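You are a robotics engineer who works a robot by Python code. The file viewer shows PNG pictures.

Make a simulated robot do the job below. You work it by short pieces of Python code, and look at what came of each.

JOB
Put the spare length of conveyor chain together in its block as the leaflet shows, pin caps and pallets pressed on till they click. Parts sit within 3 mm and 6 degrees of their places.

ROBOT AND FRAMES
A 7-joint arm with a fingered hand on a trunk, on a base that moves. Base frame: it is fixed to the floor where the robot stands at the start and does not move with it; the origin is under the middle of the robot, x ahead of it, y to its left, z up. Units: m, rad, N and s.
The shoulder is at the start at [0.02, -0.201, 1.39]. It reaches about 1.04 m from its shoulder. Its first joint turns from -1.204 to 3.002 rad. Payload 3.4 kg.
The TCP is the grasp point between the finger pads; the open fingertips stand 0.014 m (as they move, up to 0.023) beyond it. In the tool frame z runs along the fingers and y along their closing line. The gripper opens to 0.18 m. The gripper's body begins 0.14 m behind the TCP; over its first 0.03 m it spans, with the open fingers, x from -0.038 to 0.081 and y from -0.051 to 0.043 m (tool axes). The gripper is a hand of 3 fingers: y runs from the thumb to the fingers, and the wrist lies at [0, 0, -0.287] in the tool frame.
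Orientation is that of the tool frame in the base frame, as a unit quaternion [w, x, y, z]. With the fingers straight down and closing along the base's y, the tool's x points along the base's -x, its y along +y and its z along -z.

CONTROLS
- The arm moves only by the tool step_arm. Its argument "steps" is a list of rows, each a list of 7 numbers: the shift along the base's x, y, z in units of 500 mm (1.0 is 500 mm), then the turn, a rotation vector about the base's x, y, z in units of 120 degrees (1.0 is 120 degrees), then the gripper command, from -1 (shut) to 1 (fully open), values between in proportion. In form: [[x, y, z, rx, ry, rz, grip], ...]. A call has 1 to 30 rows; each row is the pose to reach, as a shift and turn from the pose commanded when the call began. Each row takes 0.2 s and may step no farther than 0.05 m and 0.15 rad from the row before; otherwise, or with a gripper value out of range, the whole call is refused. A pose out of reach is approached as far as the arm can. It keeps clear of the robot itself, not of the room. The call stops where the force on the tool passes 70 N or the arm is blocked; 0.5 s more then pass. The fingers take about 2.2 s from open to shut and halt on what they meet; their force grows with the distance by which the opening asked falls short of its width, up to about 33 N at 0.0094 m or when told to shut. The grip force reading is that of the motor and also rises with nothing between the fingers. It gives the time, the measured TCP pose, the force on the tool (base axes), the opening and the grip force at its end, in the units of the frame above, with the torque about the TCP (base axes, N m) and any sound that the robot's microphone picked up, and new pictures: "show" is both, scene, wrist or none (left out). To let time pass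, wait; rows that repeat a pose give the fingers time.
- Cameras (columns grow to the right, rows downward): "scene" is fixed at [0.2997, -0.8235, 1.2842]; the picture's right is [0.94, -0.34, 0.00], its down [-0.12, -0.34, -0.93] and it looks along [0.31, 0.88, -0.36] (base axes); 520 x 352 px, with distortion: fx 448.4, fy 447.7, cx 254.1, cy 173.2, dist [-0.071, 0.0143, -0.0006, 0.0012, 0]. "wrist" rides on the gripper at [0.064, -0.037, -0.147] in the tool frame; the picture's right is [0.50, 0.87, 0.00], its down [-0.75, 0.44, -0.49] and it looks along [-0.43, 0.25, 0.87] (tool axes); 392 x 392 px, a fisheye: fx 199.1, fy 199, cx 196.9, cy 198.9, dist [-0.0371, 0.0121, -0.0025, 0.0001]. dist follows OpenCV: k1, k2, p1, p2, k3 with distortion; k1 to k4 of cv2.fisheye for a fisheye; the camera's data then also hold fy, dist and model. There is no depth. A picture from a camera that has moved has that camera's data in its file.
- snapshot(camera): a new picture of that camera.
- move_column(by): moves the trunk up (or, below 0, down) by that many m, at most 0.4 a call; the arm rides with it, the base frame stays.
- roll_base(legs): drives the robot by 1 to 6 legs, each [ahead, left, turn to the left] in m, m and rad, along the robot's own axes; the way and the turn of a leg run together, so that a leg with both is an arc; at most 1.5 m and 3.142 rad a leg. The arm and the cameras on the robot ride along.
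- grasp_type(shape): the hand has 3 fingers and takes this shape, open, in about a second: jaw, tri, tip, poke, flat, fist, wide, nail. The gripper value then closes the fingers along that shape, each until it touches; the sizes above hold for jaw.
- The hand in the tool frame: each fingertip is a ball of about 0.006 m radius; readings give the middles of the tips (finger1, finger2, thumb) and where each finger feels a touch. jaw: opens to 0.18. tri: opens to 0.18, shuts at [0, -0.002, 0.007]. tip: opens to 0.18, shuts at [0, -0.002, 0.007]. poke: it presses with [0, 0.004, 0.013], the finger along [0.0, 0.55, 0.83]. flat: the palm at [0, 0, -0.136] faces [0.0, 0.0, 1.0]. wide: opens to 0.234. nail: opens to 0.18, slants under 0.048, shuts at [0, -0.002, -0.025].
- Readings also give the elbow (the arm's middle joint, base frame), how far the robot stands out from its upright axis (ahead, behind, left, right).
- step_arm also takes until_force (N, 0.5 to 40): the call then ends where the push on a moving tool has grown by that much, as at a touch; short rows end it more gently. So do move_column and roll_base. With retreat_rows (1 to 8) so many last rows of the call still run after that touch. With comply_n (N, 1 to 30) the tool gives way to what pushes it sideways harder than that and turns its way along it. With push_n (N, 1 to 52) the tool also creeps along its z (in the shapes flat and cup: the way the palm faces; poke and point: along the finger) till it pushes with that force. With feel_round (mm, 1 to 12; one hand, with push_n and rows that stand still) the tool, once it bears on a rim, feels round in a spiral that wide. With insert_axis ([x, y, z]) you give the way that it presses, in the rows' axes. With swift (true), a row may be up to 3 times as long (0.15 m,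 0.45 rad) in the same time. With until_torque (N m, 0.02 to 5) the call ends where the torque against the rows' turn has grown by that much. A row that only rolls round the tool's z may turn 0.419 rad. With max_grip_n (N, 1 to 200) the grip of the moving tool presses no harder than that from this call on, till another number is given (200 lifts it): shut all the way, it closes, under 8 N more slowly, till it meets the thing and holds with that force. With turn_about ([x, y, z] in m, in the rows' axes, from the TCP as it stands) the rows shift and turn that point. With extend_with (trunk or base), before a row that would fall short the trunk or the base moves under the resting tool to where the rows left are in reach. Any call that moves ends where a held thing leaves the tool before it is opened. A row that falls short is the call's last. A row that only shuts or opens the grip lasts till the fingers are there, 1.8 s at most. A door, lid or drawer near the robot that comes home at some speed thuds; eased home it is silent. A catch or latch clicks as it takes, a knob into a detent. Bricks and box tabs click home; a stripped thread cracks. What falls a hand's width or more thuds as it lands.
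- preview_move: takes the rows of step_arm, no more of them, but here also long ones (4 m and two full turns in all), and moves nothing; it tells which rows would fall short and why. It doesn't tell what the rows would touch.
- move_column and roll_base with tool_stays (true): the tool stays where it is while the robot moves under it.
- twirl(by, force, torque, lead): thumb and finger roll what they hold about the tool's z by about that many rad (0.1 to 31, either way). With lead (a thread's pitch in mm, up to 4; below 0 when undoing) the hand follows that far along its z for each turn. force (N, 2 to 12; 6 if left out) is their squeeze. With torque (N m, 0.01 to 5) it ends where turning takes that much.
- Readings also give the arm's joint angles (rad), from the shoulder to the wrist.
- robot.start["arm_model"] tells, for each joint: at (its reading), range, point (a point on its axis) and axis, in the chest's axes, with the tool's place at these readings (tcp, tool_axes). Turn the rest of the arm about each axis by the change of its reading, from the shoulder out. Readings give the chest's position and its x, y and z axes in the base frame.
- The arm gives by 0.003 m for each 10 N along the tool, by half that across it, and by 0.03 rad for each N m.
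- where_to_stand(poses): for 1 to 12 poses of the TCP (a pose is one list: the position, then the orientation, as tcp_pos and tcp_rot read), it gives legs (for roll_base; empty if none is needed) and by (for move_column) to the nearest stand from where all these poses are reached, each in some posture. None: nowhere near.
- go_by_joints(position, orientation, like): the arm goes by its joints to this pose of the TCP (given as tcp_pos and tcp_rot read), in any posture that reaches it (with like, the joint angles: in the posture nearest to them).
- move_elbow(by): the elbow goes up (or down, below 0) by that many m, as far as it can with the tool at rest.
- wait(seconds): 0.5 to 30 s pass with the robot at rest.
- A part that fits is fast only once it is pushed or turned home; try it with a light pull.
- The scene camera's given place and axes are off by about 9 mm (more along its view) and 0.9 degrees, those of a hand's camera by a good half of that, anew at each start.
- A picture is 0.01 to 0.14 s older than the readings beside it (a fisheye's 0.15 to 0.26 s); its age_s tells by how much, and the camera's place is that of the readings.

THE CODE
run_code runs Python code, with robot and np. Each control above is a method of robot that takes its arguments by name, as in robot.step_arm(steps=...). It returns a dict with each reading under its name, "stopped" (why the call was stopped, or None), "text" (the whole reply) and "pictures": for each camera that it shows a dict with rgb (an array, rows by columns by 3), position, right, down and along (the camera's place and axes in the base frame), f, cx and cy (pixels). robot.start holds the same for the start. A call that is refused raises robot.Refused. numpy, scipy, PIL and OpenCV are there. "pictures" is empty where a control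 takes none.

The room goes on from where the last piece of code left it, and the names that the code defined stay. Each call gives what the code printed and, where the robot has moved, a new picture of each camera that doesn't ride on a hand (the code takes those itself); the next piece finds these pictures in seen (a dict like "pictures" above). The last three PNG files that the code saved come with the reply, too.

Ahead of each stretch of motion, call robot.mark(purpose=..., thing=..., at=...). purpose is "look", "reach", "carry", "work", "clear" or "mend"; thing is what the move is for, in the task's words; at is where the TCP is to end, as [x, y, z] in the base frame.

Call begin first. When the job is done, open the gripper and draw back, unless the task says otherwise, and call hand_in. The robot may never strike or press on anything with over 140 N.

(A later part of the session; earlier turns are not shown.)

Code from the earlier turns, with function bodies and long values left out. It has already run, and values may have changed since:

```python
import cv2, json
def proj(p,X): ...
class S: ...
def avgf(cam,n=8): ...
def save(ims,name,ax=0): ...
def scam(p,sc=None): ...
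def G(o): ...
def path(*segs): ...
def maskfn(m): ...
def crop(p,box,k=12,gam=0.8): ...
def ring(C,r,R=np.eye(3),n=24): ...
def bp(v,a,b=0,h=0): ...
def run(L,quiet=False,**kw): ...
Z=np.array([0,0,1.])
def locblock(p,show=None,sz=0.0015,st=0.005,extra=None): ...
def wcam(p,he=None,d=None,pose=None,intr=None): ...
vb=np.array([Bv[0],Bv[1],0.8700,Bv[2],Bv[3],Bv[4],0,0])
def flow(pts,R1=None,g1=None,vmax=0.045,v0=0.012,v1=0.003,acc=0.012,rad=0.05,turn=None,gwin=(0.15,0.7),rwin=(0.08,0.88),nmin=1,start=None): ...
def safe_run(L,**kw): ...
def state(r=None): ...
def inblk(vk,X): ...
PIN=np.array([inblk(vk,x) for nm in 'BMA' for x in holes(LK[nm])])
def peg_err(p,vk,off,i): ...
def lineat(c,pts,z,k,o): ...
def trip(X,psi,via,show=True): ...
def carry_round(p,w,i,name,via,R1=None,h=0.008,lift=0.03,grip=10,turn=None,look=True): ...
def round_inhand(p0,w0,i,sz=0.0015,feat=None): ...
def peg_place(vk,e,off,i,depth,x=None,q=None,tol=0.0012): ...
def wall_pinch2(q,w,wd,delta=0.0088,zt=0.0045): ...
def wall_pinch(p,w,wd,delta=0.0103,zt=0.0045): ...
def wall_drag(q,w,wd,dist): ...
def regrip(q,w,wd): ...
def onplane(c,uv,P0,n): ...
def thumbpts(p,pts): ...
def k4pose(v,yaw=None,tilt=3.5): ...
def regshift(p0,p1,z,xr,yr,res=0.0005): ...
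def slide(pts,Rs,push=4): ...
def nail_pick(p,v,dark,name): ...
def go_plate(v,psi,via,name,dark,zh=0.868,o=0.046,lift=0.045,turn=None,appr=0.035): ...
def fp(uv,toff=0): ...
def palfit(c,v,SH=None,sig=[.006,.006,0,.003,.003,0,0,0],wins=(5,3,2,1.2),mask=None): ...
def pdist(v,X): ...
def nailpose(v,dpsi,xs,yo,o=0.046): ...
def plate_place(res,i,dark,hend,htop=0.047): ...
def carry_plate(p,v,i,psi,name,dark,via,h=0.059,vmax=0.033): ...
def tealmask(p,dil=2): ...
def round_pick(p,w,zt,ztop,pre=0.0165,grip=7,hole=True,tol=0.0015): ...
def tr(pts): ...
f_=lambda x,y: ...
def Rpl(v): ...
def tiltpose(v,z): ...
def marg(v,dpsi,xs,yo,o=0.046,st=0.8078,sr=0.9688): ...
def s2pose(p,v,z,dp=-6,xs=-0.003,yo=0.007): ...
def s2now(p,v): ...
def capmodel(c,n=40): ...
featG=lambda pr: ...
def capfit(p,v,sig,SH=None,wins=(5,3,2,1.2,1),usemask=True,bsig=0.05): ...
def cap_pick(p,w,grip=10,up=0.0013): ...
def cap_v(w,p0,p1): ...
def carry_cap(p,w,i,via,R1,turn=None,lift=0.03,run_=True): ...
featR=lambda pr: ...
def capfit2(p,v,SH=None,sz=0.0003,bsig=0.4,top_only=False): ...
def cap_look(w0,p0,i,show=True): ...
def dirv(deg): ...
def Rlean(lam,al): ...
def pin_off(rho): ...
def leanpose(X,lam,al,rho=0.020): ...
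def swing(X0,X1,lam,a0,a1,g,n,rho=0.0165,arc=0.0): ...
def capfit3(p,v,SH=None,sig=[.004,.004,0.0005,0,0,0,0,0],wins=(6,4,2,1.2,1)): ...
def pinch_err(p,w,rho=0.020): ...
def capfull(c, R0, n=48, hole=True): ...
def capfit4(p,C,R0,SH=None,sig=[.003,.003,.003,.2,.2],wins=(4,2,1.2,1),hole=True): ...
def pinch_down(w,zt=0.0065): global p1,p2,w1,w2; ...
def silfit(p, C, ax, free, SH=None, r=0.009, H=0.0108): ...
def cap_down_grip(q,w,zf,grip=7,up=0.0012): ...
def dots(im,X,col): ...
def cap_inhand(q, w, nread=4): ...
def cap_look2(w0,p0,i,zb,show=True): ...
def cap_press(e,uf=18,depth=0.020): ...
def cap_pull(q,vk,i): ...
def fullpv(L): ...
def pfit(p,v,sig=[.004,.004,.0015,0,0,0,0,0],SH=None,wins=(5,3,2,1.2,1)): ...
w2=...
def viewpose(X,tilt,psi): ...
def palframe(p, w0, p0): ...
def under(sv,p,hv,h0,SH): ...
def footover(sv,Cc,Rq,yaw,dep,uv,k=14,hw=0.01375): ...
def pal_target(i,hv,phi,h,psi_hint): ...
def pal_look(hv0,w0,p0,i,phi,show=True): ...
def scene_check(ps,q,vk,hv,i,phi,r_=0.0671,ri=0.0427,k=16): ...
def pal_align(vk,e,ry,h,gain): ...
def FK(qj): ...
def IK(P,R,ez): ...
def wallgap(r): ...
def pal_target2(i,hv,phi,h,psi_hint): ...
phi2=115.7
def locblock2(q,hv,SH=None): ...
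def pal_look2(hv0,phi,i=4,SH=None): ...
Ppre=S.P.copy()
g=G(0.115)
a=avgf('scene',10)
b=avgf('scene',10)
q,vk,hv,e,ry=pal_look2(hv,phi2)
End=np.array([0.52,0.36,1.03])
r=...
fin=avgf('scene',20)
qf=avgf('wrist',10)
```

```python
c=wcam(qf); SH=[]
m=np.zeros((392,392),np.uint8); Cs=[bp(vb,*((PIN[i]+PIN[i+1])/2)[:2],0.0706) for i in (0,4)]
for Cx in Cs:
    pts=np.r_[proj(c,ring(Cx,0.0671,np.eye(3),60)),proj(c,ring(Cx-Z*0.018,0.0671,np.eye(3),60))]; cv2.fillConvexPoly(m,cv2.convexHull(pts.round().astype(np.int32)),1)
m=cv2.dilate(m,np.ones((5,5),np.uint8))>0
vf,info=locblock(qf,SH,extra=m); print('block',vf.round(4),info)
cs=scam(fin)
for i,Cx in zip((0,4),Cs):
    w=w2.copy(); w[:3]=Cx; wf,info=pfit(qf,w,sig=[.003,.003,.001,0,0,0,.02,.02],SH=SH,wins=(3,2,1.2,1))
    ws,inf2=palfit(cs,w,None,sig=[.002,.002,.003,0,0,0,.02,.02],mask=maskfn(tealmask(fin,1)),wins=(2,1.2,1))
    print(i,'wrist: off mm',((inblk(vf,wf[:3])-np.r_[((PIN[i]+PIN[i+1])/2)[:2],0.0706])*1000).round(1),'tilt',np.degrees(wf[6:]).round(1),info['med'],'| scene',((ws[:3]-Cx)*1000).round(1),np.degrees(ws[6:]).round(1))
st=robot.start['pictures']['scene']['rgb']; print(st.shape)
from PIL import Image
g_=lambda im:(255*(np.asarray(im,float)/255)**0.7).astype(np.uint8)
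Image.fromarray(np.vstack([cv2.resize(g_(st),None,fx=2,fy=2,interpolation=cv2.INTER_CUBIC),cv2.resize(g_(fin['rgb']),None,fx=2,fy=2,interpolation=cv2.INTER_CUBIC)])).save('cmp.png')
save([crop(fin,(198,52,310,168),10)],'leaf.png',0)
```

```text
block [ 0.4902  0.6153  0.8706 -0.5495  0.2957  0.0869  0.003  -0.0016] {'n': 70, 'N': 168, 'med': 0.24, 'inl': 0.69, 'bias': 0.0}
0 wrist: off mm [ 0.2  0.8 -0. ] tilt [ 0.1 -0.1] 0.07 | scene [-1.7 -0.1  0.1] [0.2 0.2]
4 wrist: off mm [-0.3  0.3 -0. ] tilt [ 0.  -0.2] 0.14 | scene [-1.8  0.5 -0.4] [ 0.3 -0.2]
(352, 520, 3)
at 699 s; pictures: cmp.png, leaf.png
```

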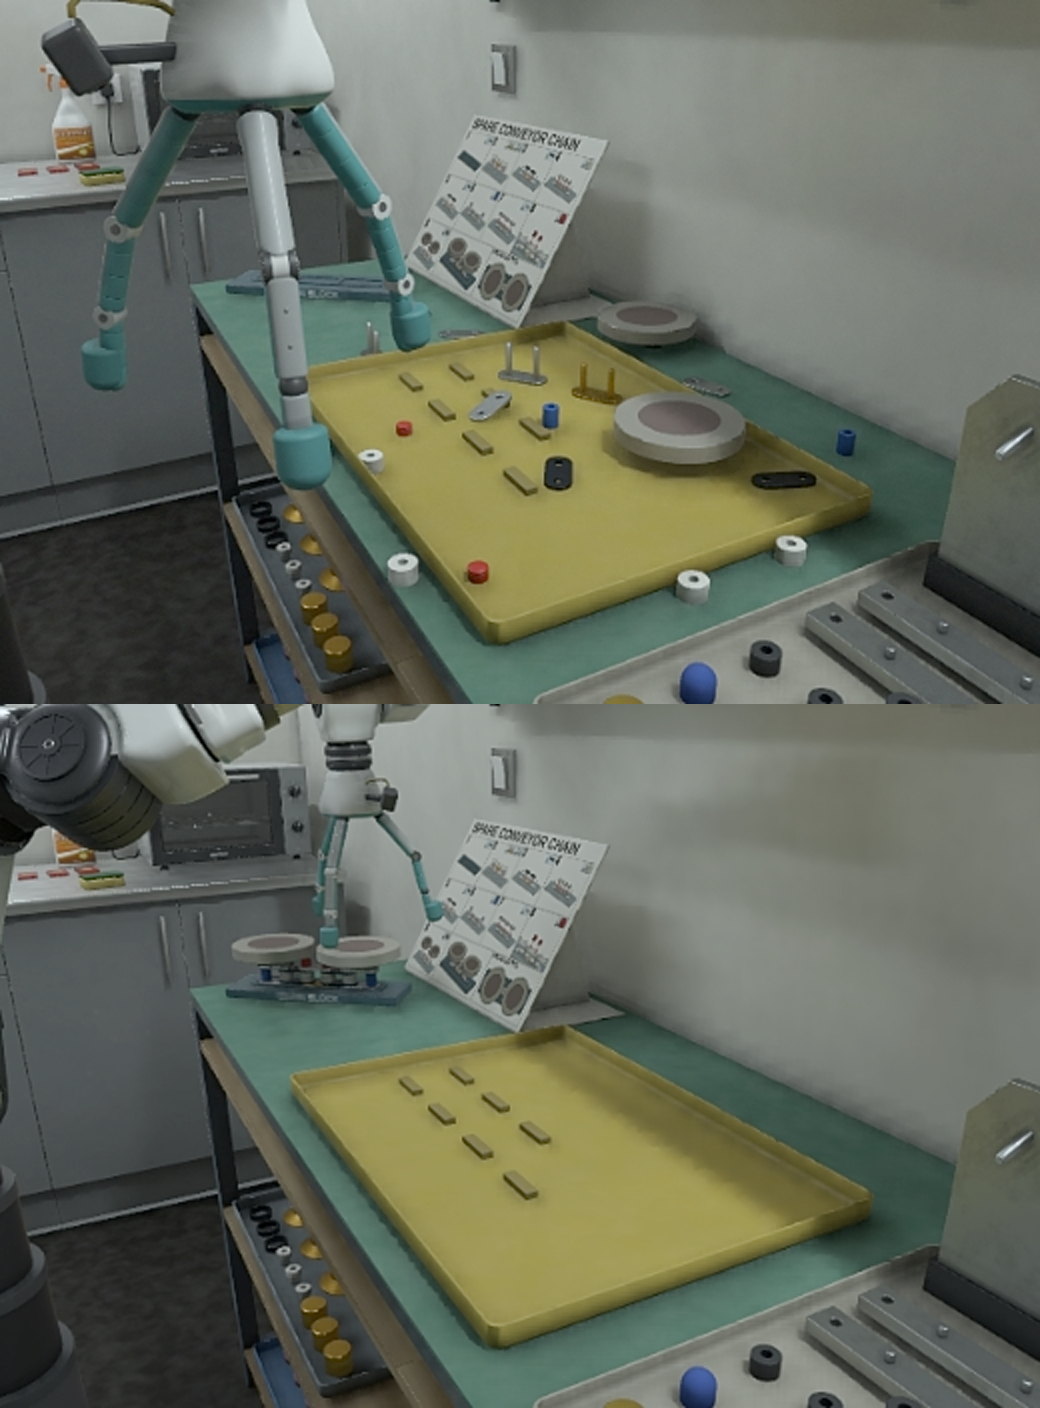

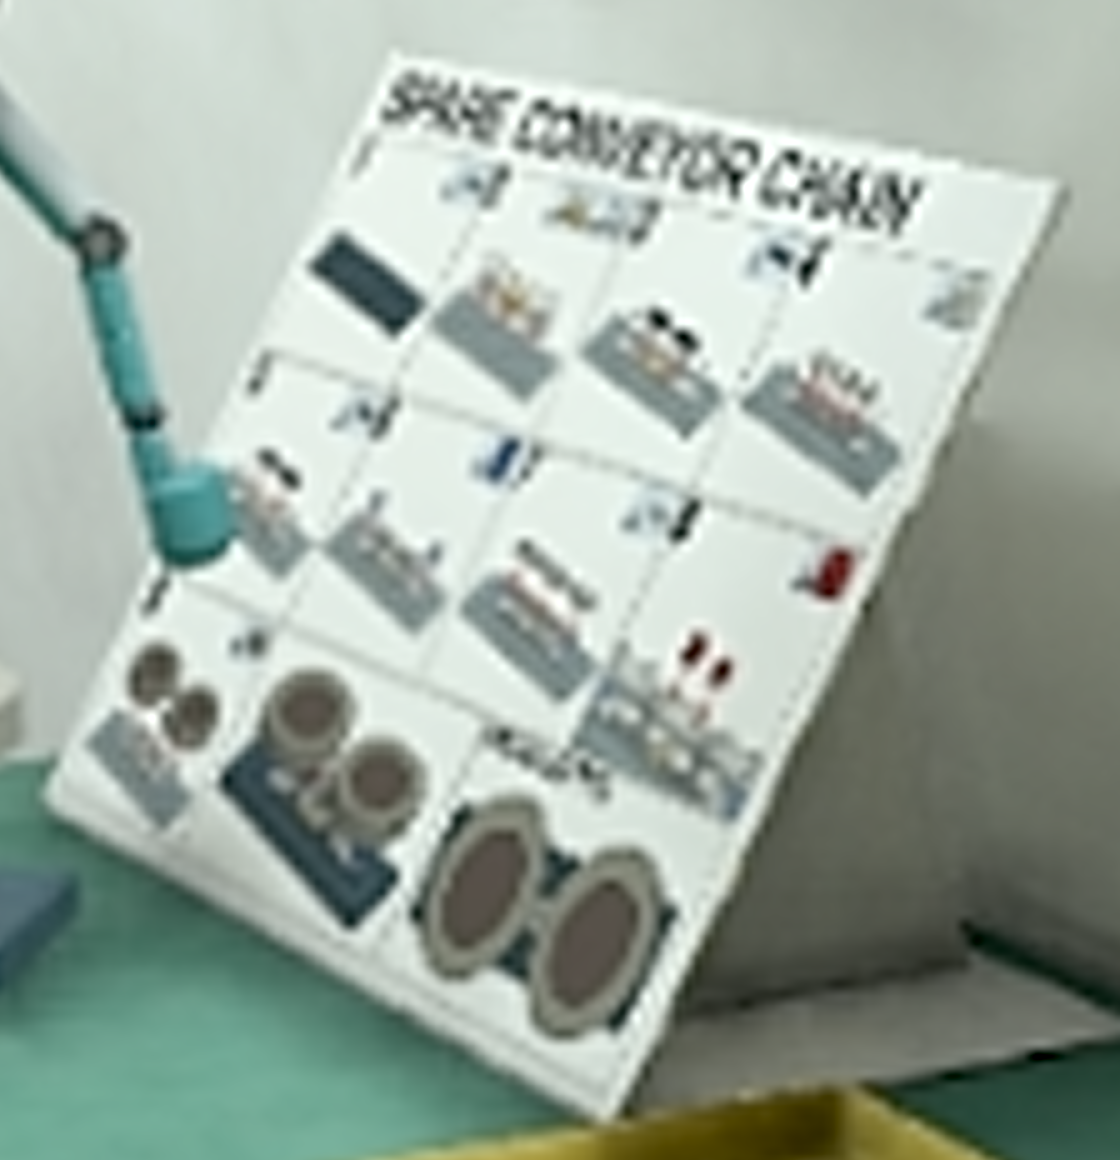

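Request:
hand_in()

```text
Handed in.
```

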